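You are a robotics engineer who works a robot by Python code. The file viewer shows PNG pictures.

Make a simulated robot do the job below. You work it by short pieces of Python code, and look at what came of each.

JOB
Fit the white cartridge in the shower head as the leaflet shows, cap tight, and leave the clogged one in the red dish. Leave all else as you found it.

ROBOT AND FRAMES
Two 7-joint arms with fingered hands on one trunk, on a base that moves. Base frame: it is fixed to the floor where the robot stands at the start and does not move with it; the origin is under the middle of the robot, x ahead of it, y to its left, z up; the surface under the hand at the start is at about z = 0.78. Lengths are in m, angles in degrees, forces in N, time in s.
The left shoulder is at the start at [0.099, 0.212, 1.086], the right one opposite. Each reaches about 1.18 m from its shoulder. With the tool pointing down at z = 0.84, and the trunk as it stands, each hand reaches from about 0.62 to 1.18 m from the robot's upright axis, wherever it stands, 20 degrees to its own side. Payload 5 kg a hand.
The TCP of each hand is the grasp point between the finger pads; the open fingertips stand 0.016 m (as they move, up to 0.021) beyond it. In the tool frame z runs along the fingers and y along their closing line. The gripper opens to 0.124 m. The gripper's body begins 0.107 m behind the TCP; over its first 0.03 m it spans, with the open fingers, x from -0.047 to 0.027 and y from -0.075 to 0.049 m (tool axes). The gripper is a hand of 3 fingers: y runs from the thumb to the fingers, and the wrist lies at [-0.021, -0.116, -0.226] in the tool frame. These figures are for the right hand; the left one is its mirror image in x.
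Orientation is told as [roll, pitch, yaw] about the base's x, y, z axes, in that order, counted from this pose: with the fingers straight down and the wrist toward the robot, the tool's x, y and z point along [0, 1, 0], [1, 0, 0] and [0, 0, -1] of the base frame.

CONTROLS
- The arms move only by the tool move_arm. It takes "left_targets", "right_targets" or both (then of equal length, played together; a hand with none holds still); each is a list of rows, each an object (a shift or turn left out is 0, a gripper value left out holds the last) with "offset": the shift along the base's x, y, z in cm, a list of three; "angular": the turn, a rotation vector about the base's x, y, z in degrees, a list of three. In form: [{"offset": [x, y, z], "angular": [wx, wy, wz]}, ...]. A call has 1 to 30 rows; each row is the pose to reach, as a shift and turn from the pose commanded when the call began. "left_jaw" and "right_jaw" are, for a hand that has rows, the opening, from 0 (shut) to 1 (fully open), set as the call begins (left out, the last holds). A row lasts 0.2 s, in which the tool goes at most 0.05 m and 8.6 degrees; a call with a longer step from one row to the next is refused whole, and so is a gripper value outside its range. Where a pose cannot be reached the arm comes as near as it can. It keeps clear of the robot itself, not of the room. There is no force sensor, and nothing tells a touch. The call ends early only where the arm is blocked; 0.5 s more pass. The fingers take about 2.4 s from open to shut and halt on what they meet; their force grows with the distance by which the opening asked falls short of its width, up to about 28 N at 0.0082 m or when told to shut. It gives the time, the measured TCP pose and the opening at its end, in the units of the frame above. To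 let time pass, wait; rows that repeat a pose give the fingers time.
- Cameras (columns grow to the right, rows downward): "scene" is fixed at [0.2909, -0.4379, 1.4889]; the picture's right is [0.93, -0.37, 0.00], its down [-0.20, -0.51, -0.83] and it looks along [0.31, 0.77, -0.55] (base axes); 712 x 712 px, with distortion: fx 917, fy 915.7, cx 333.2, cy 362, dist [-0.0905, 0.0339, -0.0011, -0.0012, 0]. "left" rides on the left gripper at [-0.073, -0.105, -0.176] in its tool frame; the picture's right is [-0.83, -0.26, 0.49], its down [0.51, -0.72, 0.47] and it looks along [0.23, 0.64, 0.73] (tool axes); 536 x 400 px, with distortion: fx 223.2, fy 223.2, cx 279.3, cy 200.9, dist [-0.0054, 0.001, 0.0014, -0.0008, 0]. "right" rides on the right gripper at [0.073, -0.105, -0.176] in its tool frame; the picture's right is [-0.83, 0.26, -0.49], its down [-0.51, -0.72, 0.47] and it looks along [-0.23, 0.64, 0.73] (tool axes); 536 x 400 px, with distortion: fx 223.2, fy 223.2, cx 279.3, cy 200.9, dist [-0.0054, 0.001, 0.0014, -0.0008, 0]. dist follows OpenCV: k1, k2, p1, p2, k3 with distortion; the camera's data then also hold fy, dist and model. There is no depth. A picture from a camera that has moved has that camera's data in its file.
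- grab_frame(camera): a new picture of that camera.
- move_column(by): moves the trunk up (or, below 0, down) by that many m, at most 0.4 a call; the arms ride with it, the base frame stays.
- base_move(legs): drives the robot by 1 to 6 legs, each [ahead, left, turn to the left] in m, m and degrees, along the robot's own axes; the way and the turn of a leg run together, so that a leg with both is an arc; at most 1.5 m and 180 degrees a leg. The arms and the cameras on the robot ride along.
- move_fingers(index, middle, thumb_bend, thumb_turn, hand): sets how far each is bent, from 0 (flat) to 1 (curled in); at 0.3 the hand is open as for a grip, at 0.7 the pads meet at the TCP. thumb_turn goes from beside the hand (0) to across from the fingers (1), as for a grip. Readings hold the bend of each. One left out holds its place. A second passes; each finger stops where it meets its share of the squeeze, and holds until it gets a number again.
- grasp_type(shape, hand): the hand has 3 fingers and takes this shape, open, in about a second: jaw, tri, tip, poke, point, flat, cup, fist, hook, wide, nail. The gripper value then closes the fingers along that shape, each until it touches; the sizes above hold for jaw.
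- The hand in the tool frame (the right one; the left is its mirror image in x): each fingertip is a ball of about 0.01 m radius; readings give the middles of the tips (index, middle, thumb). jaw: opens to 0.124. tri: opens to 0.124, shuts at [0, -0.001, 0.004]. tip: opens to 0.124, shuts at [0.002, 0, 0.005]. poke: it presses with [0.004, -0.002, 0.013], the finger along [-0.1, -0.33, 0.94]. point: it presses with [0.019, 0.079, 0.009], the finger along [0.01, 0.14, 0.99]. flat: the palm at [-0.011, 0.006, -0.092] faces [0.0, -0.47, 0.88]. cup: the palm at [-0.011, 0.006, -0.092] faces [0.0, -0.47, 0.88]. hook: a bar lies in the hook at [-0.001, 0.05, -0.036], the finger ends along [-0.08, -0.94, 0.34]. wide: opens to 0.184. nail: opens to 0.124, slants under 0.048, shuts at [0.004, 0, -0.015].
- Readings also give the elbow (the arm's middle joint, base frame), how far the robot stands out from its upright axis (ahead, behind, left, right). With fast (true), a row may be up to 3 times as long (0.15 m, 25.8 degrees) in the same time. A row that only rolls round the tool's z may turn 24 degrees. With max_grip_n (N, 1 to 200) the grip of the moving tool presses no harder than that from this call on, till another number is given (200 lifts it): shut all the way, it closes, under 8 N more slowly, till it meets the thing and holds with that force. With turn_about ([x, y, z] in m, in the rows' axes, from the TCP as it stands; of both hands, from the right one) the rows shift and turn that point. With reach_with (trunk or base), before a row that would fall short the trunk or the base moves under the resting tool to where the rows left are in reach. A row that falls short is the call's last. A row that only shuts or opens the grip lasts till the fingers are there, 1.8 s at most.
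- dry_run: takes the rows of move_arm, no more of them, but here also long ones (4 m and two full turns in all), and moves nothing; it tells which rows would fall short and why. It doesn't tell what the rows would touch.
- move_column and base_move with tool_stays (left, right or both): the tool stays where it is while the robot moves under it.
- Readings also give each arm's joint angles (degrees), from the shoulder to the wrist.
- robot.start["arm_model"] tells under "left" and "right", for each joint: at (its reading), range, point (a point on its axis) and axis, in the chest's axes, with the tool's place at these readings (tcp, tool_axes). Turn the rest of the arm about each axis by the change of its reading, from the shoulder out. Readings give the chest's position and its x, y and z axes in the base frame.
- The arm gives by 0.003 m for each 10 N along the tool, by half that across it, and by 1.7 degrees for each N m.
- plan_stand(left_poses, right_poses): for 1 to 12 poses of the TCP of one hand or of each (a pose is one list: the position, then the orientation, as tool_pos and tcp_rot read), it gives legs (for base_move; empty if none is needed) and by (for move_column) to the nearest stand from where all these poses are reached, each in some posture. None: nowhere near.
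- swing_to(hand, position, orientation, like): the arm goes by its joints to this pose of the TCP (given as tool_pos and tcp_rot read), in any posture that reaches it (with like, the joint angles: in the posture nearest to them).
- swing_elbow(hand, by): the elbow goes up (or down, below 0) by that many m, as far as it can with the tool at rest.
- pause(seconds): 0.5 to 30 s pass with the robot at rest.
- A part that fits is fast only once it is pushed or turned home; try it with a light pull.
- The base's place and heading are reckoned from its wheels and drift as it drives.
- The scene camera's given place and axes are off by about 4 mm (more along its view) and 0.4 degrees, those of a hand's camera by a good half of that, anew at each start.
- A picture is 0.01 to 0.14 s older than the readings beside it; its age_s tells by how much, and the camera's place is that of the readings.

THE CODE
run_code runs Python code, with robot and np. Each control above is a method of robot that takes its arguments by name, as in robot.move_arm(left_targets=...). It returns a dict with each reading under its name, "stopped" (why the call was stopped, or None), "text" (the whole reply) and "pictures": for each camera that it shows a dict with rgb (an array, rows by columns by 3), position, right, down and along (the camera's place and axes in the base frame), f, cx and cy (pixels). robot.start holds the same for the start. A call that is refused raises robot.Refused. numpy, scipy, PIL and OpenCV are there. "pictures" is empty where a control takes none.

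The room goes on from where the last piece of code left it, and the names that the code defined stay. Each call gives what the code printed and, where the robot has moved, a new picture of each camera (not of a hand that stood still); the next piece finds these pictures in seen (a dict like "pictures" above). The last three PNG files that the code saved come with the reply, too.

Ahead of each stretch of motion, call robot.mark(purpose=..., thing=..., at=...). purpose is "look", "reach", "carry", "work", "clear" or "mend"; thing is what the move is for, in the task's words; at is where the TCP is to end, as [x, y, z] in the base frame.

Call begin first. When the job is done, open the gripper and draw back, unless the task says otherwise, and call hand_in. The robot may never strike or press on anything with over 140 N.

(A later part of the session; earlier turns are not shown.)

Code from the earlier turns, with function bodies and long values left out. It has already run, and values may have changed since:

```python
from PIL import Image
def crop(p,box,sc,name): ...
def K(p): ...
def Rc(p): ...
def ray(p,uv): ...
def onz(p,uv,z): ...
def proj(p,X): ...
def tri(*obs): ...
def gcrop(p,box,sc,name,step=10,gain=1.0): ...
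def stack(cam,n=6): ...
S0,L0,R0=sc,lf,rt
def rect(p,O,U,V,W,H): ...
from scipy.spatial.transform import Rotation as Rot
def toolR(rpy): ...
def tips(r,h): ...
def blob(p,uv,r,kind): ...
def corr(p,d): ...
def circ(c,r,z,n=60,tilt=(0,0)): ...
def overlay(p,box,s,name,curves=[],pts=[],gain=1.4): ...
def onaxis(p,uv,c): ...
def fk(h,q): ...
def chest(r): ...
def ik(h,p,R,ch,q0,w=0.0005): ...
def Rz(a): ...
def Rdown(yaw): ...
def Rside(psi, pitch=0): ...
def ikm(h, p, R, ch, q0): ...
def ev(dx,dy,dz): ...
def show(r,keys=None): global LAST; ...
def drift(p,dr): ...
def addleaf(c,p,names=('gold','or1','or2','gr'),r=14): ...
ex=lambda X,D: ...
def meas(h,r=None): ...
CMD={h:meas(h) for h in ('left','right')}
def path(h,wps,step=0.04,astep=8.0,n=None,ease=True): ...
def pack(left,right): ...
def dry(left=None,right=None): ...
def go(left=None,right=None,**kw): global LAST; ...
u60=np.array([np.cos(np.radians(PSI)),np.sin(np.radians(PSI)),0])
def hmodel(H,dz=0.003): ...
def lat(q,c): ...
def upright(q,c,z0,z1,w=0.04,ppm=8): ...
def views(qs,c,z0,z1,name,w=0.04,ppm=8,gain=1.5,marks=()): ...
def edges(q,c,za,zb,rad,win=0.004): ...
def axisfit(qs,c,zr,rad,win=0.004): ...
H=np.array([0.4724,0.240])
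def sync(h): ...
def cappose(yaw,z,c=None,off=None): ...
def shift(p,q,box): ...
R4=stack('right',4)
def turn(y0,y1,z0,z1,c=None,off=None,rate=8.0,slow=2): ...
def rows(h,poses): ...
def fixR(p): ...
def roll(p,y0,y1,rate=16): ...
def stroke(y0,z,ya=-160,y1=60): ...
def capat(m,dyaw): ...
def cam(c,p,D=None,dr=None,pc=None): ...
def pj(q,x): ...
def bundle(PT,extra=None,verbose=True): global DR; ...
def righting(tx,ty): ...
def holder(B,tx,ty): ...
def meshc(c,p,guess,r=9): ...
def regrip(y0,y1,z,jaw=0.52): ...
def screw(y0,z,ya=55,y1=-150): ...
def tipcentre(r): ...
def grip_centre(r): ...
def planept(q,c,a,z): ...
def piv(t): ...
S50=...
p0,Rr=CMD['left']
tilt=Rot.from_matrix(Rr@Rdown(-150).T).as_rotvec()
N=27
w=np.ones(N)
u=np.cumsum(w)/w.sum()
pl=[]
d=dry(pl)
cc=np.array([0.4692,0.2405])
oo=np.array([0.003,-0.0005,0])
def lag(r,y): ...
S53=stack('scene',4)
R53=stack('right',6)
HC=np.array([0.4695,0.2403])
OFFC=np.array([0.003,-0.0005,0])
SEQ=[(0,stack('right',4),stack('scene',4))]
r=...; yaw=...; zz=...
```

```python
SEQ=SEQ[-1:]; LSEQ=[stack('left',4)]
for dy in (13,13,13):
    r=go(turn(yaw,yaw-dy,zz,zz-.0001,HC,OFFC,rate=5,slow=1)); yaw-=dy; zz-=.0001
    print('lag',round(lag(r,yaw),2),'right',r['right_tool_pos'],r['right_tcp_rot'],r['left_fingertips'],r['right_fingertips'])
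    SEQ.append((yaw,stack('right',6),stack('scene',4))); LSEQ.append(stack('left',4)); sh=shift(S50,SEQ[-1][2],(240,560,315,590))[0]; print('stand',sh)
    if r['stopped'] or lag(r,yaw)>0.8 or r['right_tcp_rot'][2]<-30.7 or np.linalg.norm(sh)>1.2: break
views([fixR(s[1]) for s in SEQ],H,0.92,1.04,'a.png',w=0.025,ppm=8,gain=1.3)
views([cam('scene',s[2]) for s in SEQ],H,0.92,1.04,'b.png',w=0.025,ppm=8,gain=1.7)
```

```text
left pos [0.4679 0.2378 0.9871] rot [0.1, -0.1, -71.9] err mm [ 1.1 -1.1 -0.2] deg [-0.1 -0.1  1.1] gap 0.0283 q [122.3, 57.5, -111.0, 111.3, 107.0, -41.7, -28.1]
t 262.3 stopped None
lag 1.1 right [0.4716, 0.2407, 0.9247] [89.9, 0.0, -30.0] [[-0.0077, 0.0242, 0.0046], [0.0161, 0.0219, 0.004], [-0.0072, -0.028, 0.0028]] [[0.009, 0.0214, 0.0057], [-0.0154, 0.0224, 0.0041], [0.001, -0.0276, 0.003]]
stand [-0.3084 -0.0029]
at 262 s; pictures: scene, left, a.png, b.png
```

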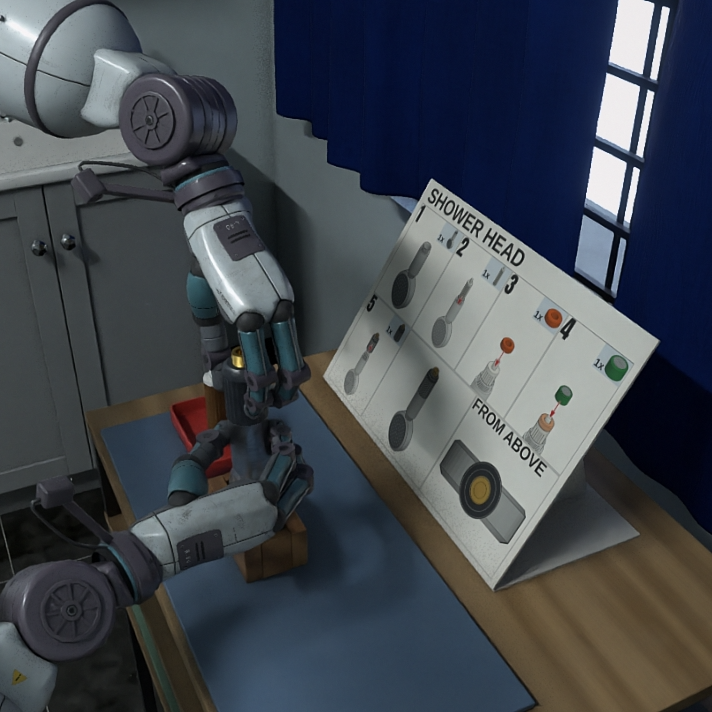

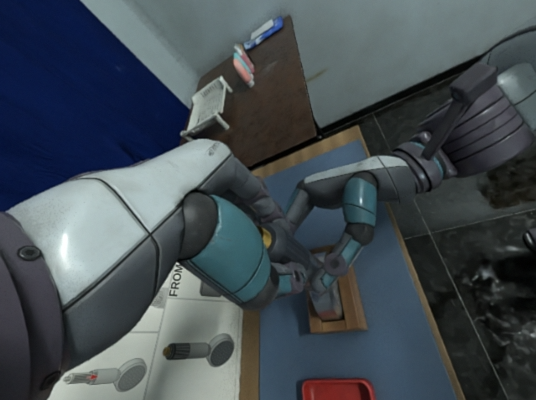

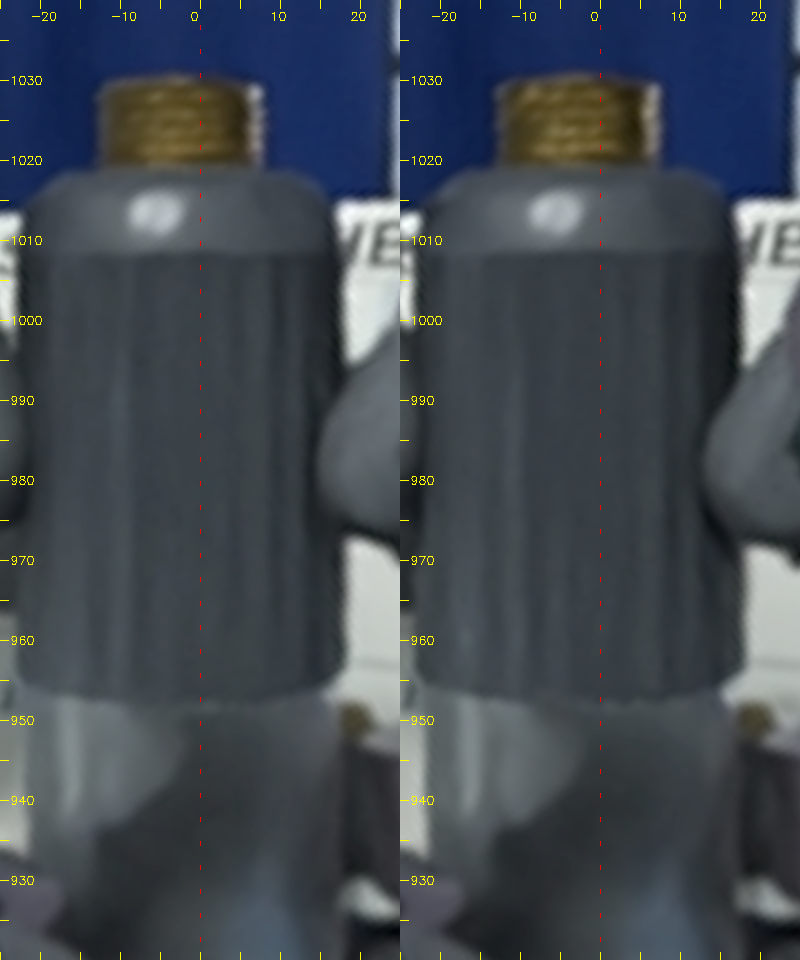

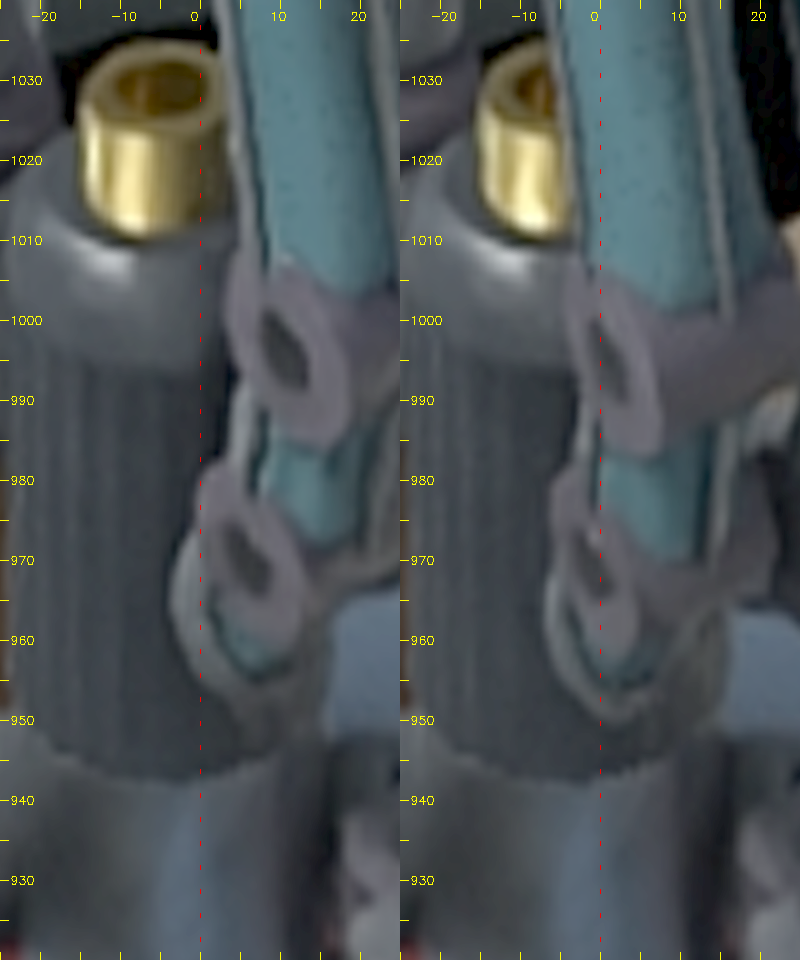

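```python
r=go(turn(yaw,yaw-10,zz,zz,HC,OFFC,rate=5,slow=1)); yaw-=10
print('lag',round(lag(r,yaw),2),'right',r['right_tool_pos'],r['right_tcp_rot'],r['left_fingertips'],r['right_fingertips'])
SEQ.append((yaw,stack('right',12),stack('scene',8))); print('stand',shift(S50,SEQ[-1][2],(240,560,315,590))[0])
import matplotlib; matplotlib.use('Agg'); import matplotlib.pyplot as plt
from scipy.ndimage import gaussian_filter1d as gf
fig,ax=plt.subplots(2,1,figsize=(13,8))
for y,pR_,pS_ in SEQ:
    for k,(q,za,zb) in enumerate([(fixR(pR_),0.957,0.972),(cam('scene',pS_),0.965,0.99)]):
        im,a,z=upright(q,H,za,zb,0.025,10); g=im.astype(float).mean((0,2)); ax[k].plot(a*1000,g-gf(g,18),label=str(y))
for k in (0,1): ax[k].set_xlim(-22,15); ax[k].set_ylim(-6,6); ax[k].legend()
plt.savefig('b.png',dpi=90)
views([fixR(s[1]) for s in SEQ],H,0.92,1.04,'a.png',w=0.025,ppm=8,gain=1.3)
```

```text
left pos [0.4659 0.2369 0.9879] rot [-0.2, -0.3, -81.5] err mm [-0.7 -2.5  0.6] deg [-0.3  0.2  1.5] gap 0.0284 q [119.3, 56.6, -107.2, 108.3, 114.4, -47.1, -42.3]
t 263.3 stopped None
lag 1.5 right [0.4732, 0.2417, 0.9264] [89.8, 0.1, -30.1] [[-0.0078, 0.0224, 0.005], [0.016, 0.0231, 0.0051], [-0.0064, -0.0258, 0.0026]] [[0.0088, 0.0218, 0.0058], [-0.0154, 0.0224, 0.0041], [0.0002, -0.0267, 0.0029]]
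stand [-0.2748 -0.066 ]
Traceback (most recent call last):
  File "code76", line 5, in <module>
    import matplotlib; matplotlib.use('Agg'); import matplotlib.pyplot as plt
    ^^^^^^^^^^^^^^^^^
ModuleNotFoundError: No module named 'matplotlib'
at 263 s; pictures: scene, left
```

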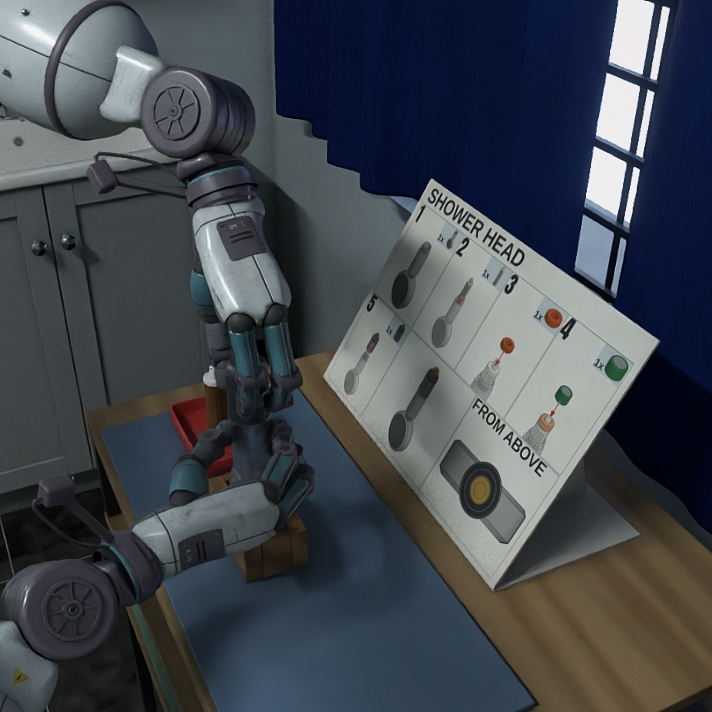

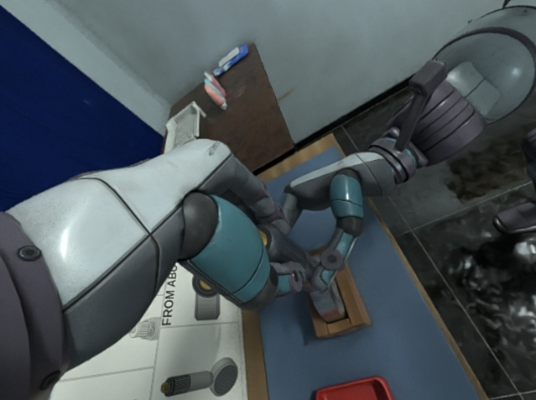

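```python
from scipy.ndimage import gaussian_filter1d as gf
strips=[]
for y,pR_,pS_ in SEQ:
    im,a,z=upright(fixR(pR_),H,0.958,1.004,0.025,10); g=im.astype(float).mean((0,2)); d_=g-gf(g,15)
    s=np.clip(128+d_*35,0,255).astype(np.uint8); strips.append(np.repeat(np.repeat(s[None,:],120,0),2,1))
Image.fromarray(np.vstack(strips)).save('b.png')
views([fixR(s[1]) for s in SEQ],H,0.92,1.04,'a.png',w=0.025,ppm=8,gain=1.3)
```

```text
at 263 s; pictures: b.png, a.png
```

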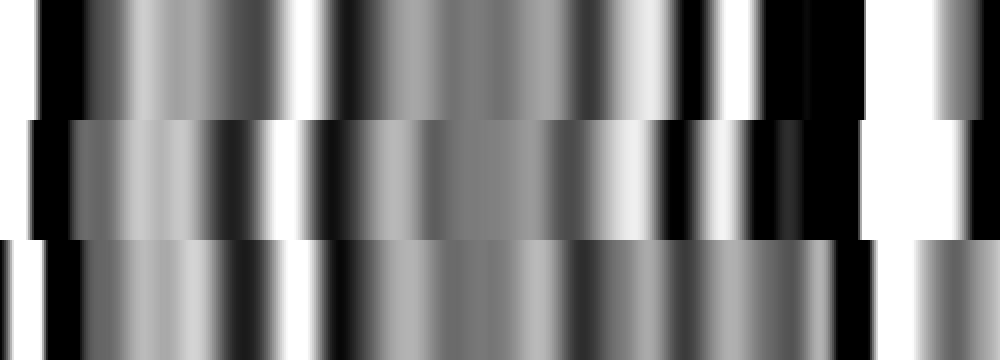

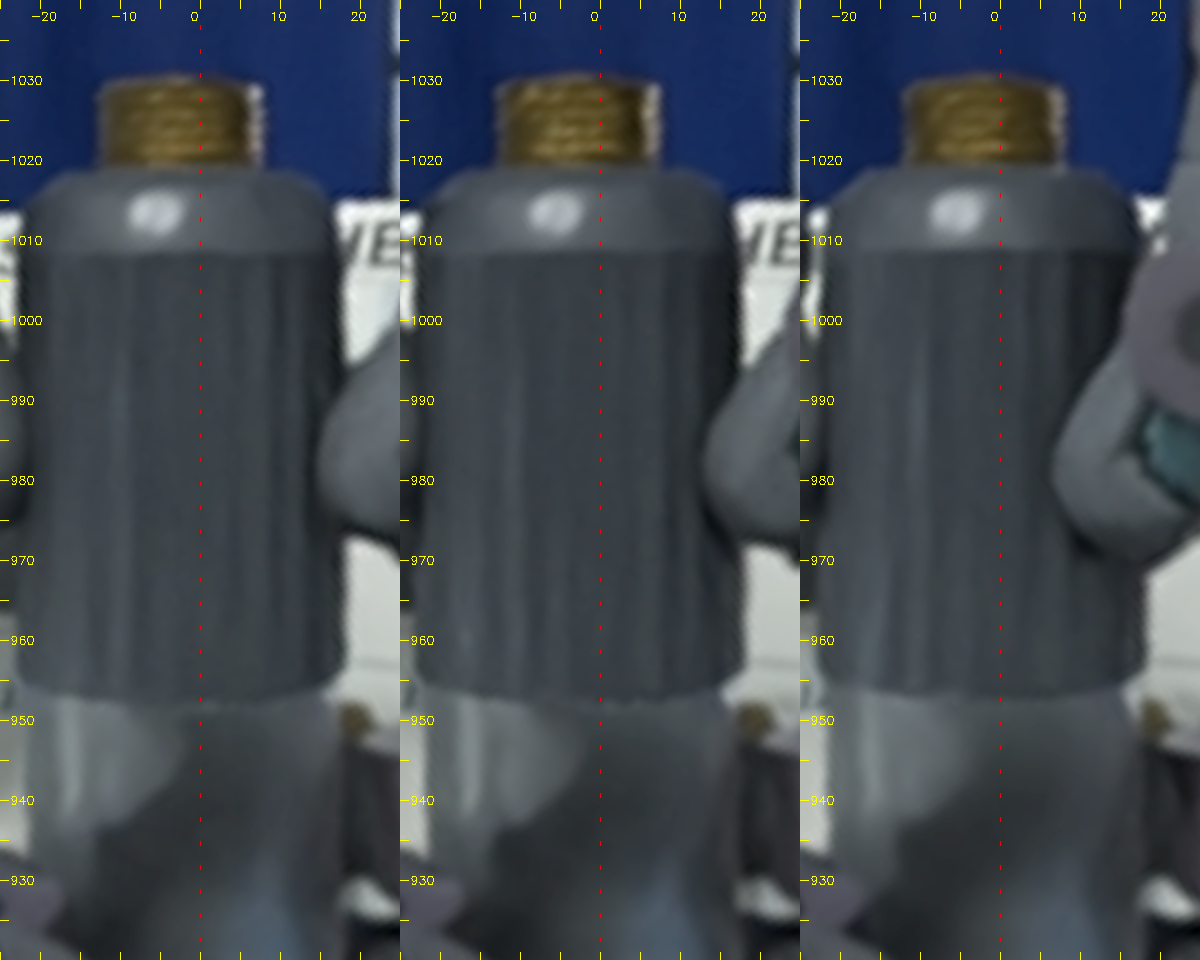

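```python
robot.mark(purpose='clear',thing='cap',at=CMD['left'][0].tolist())
r=go([CMD['left']],left_jaw=0.52)
robot.mark(purpose='clear',thing='shower head',at=CMD['right'][0].tolist())
r=go(None,[CMD['right']],right_jaw=0.52); print(r['left_fingertips'],r['right_fingertips'])
S54=stack('scene',6); R54=stack('right',6)
views([cam('scene',S54),cam('right',R54)],H,0.87,1.055,'a.png',w=0.05,ppm=6,gain=1.6,marks=(20,))
```

```text
left pos [0.4669 0.2378 0.9882] rot [-0.1, -0.1, -83.0] err mm [ 0.3 -1.6  0.9] deg [-0.1  0.1 -0. ] gap 0.0638 q [119.0, 56.4, -106.8, 107.7, 115.3, -48.1, -44.1]
t 264.9 stopped None
right pos [0.471  0.2413 0.9269] rot [89.9, -0.1, -30.2] err mm [-0.6  0.8 -0.1] deg [-0.1 -0.  -0.2] gap 0.0629 q [23.8, 5.9, -36.5, 110.1, -36.6, -22.9, 129.8]
t 266.5 stopped None
[[-0.009, 0.0412, 0.0048], [0.0161, 0.0422, 0.0053], [0.0, -0.0433, 0.0032]] [[0.0093, 0.0424, 0.0055], [-0.0156, 0.0426, 0.0049], [-0.0005, -0.0433, 0.0024]]
at 267 s; pictures: scene, right, left, a.png
```

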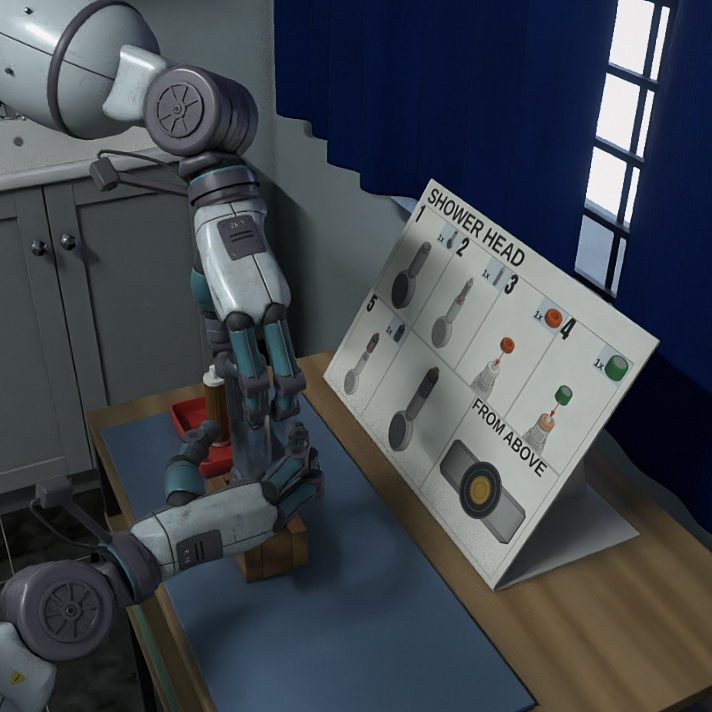

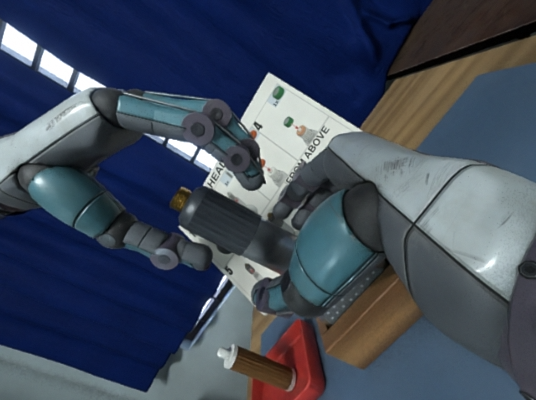

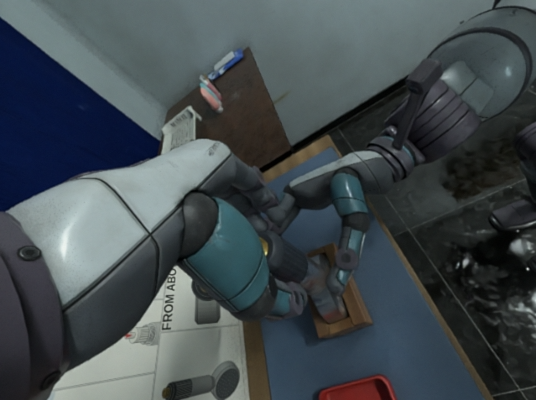

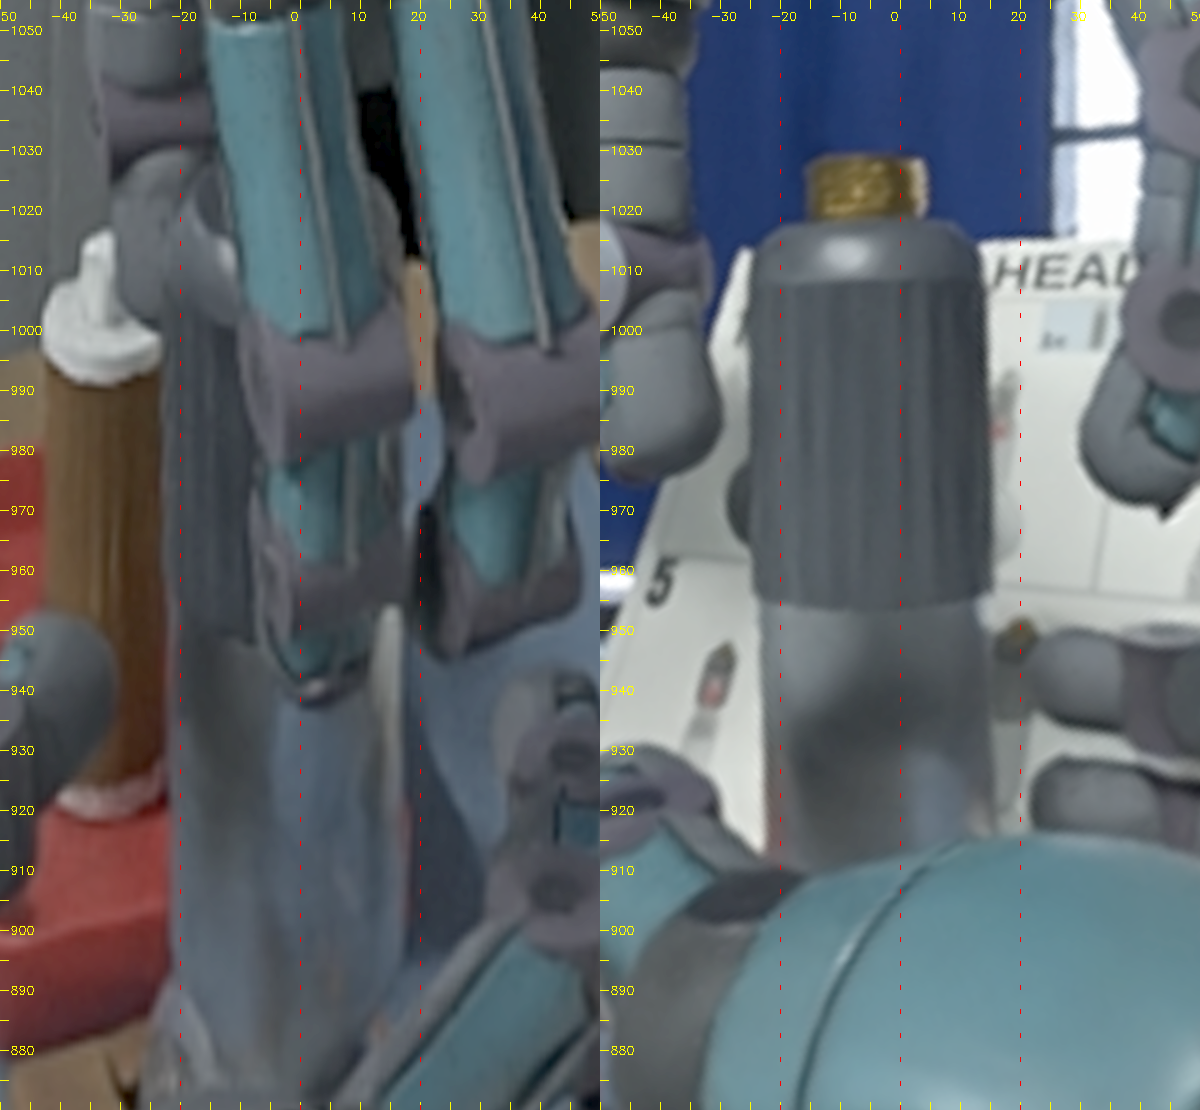

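```python
robot.pause(seconds=1.0)
R55=stack('right',4); sh=shift(R54,R55,(165,180,260,260)); print(sh)
if np.linalg.norm(sh[0])<0.5:
    pL=CMD['left'][0]; pR=CMD['right'][0]
    pl=path('left',[(pL+[0,0.002,0.07],None,0.02),(pL+[-0.005,0.10,0.14],Rdown(-72)),(pL+[-0.01,0.20,0.15],Rdown(-60))])
    pr=path('right',[(pR-0.06*u60,None,0.02),(pR-0.19*u60+[0,-0.02,0.02],None)])
    d=dry(pl,pr)
    if 'every row' in d['text']:
        robot.mark(purpose='clear',thing='shower head',at=pl[-1][0].tolist())
        r=go(pl,pr,left_jaw=0.9,right_jaw=0.8)
        S56=stack('scene',6); R56=stack('right',6)
        views([cam('scene',S0),cam('scene',S56),cam('right',R56)],H,0.80,1.055,'a.png',w=0.05,ppm=5,gain=1.6,marks=(20,))
```

```text
(array([0.0268, 0.0158], dtype=float32), 1.0)
10 8 every row is in reach
left fingertips at the last pose, as now bent (base frame): [[0.47, 0.398, 1.133], [0.491, 0.41, 1.133], [0.435, 0.476, 1.135]]
right fingertips at the last pose, as now bent (base frame): [[0.416, 0.039, 0.955], [0.416, 0.039, 0.931], [0.341, 0.08, 0.946]]
left pos [0.4558 0.4389 1.1368] rot [-0.2, 0.1, -60.1] err mm [-0.8 -0.5 -0.5] deg [-0.   0.2 -0.1] gap 0.1099 q [132.9, 76.4, -103.9, 107.7, 115.5, -62.1, -33.1]
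right pos [0.3782 0.0551 0.9476] rot [89.9, -0.1, -30.2] err mm [ 1.6 -0.9  0.6] deg [-0.1 -0.  -0.2] gap 0.0994 q [8.9, 26.5, -25.3, 128.9, -28.3, -19.0, 134.0]
t 270.0 stopped None
at 270 s; pictures: scene, right, left, a.png
```

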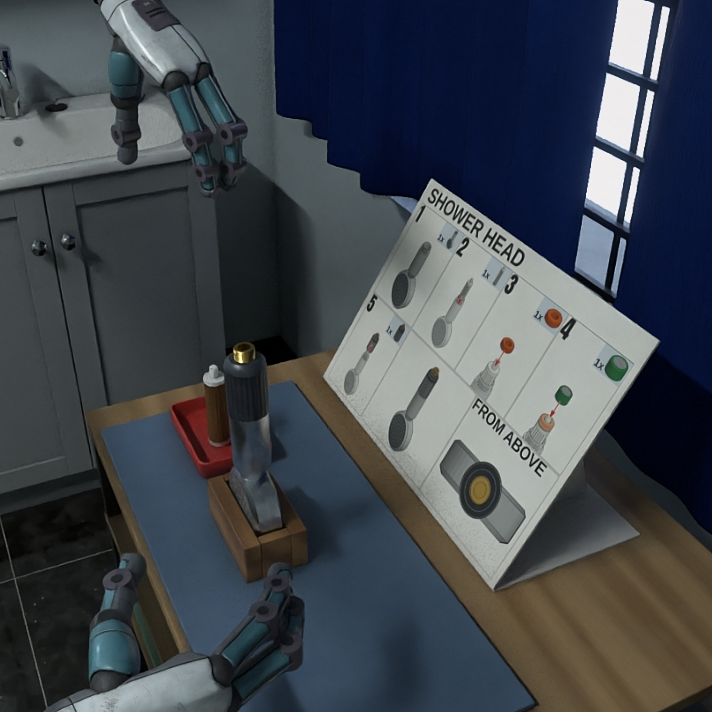

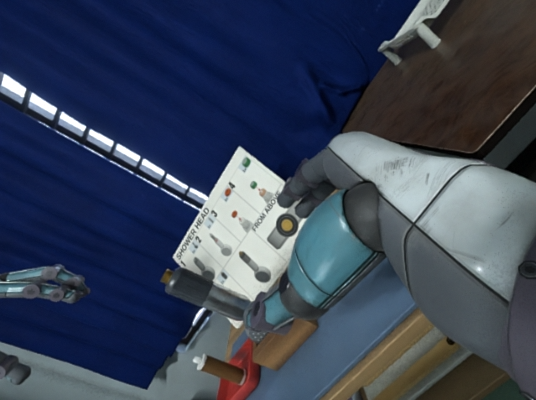

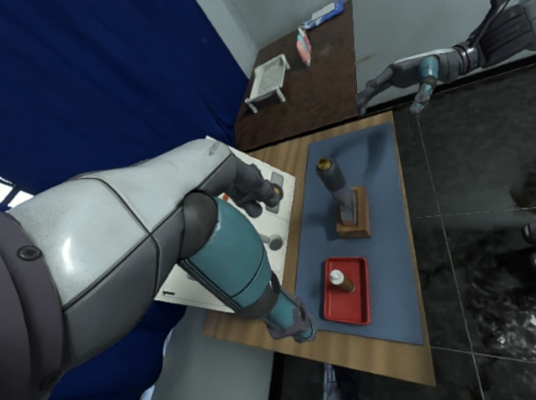

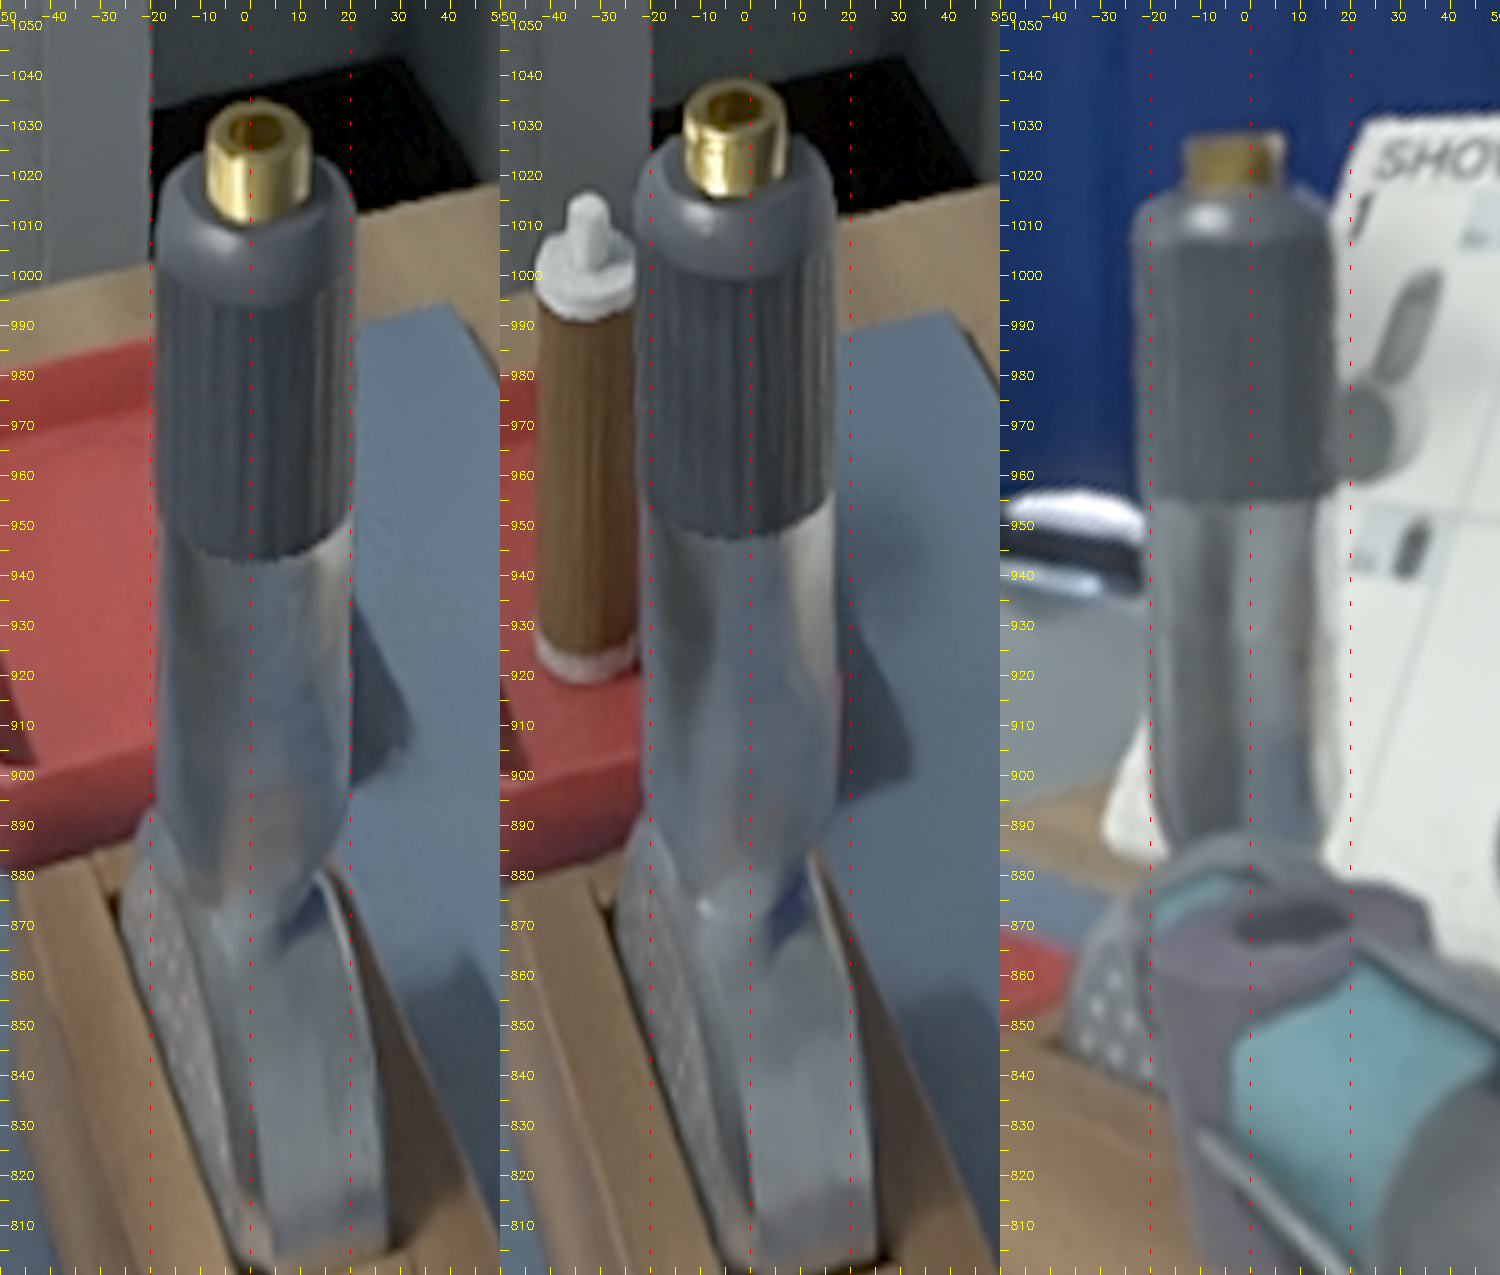

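Request:
hand_in()

```text
Handed in.
```

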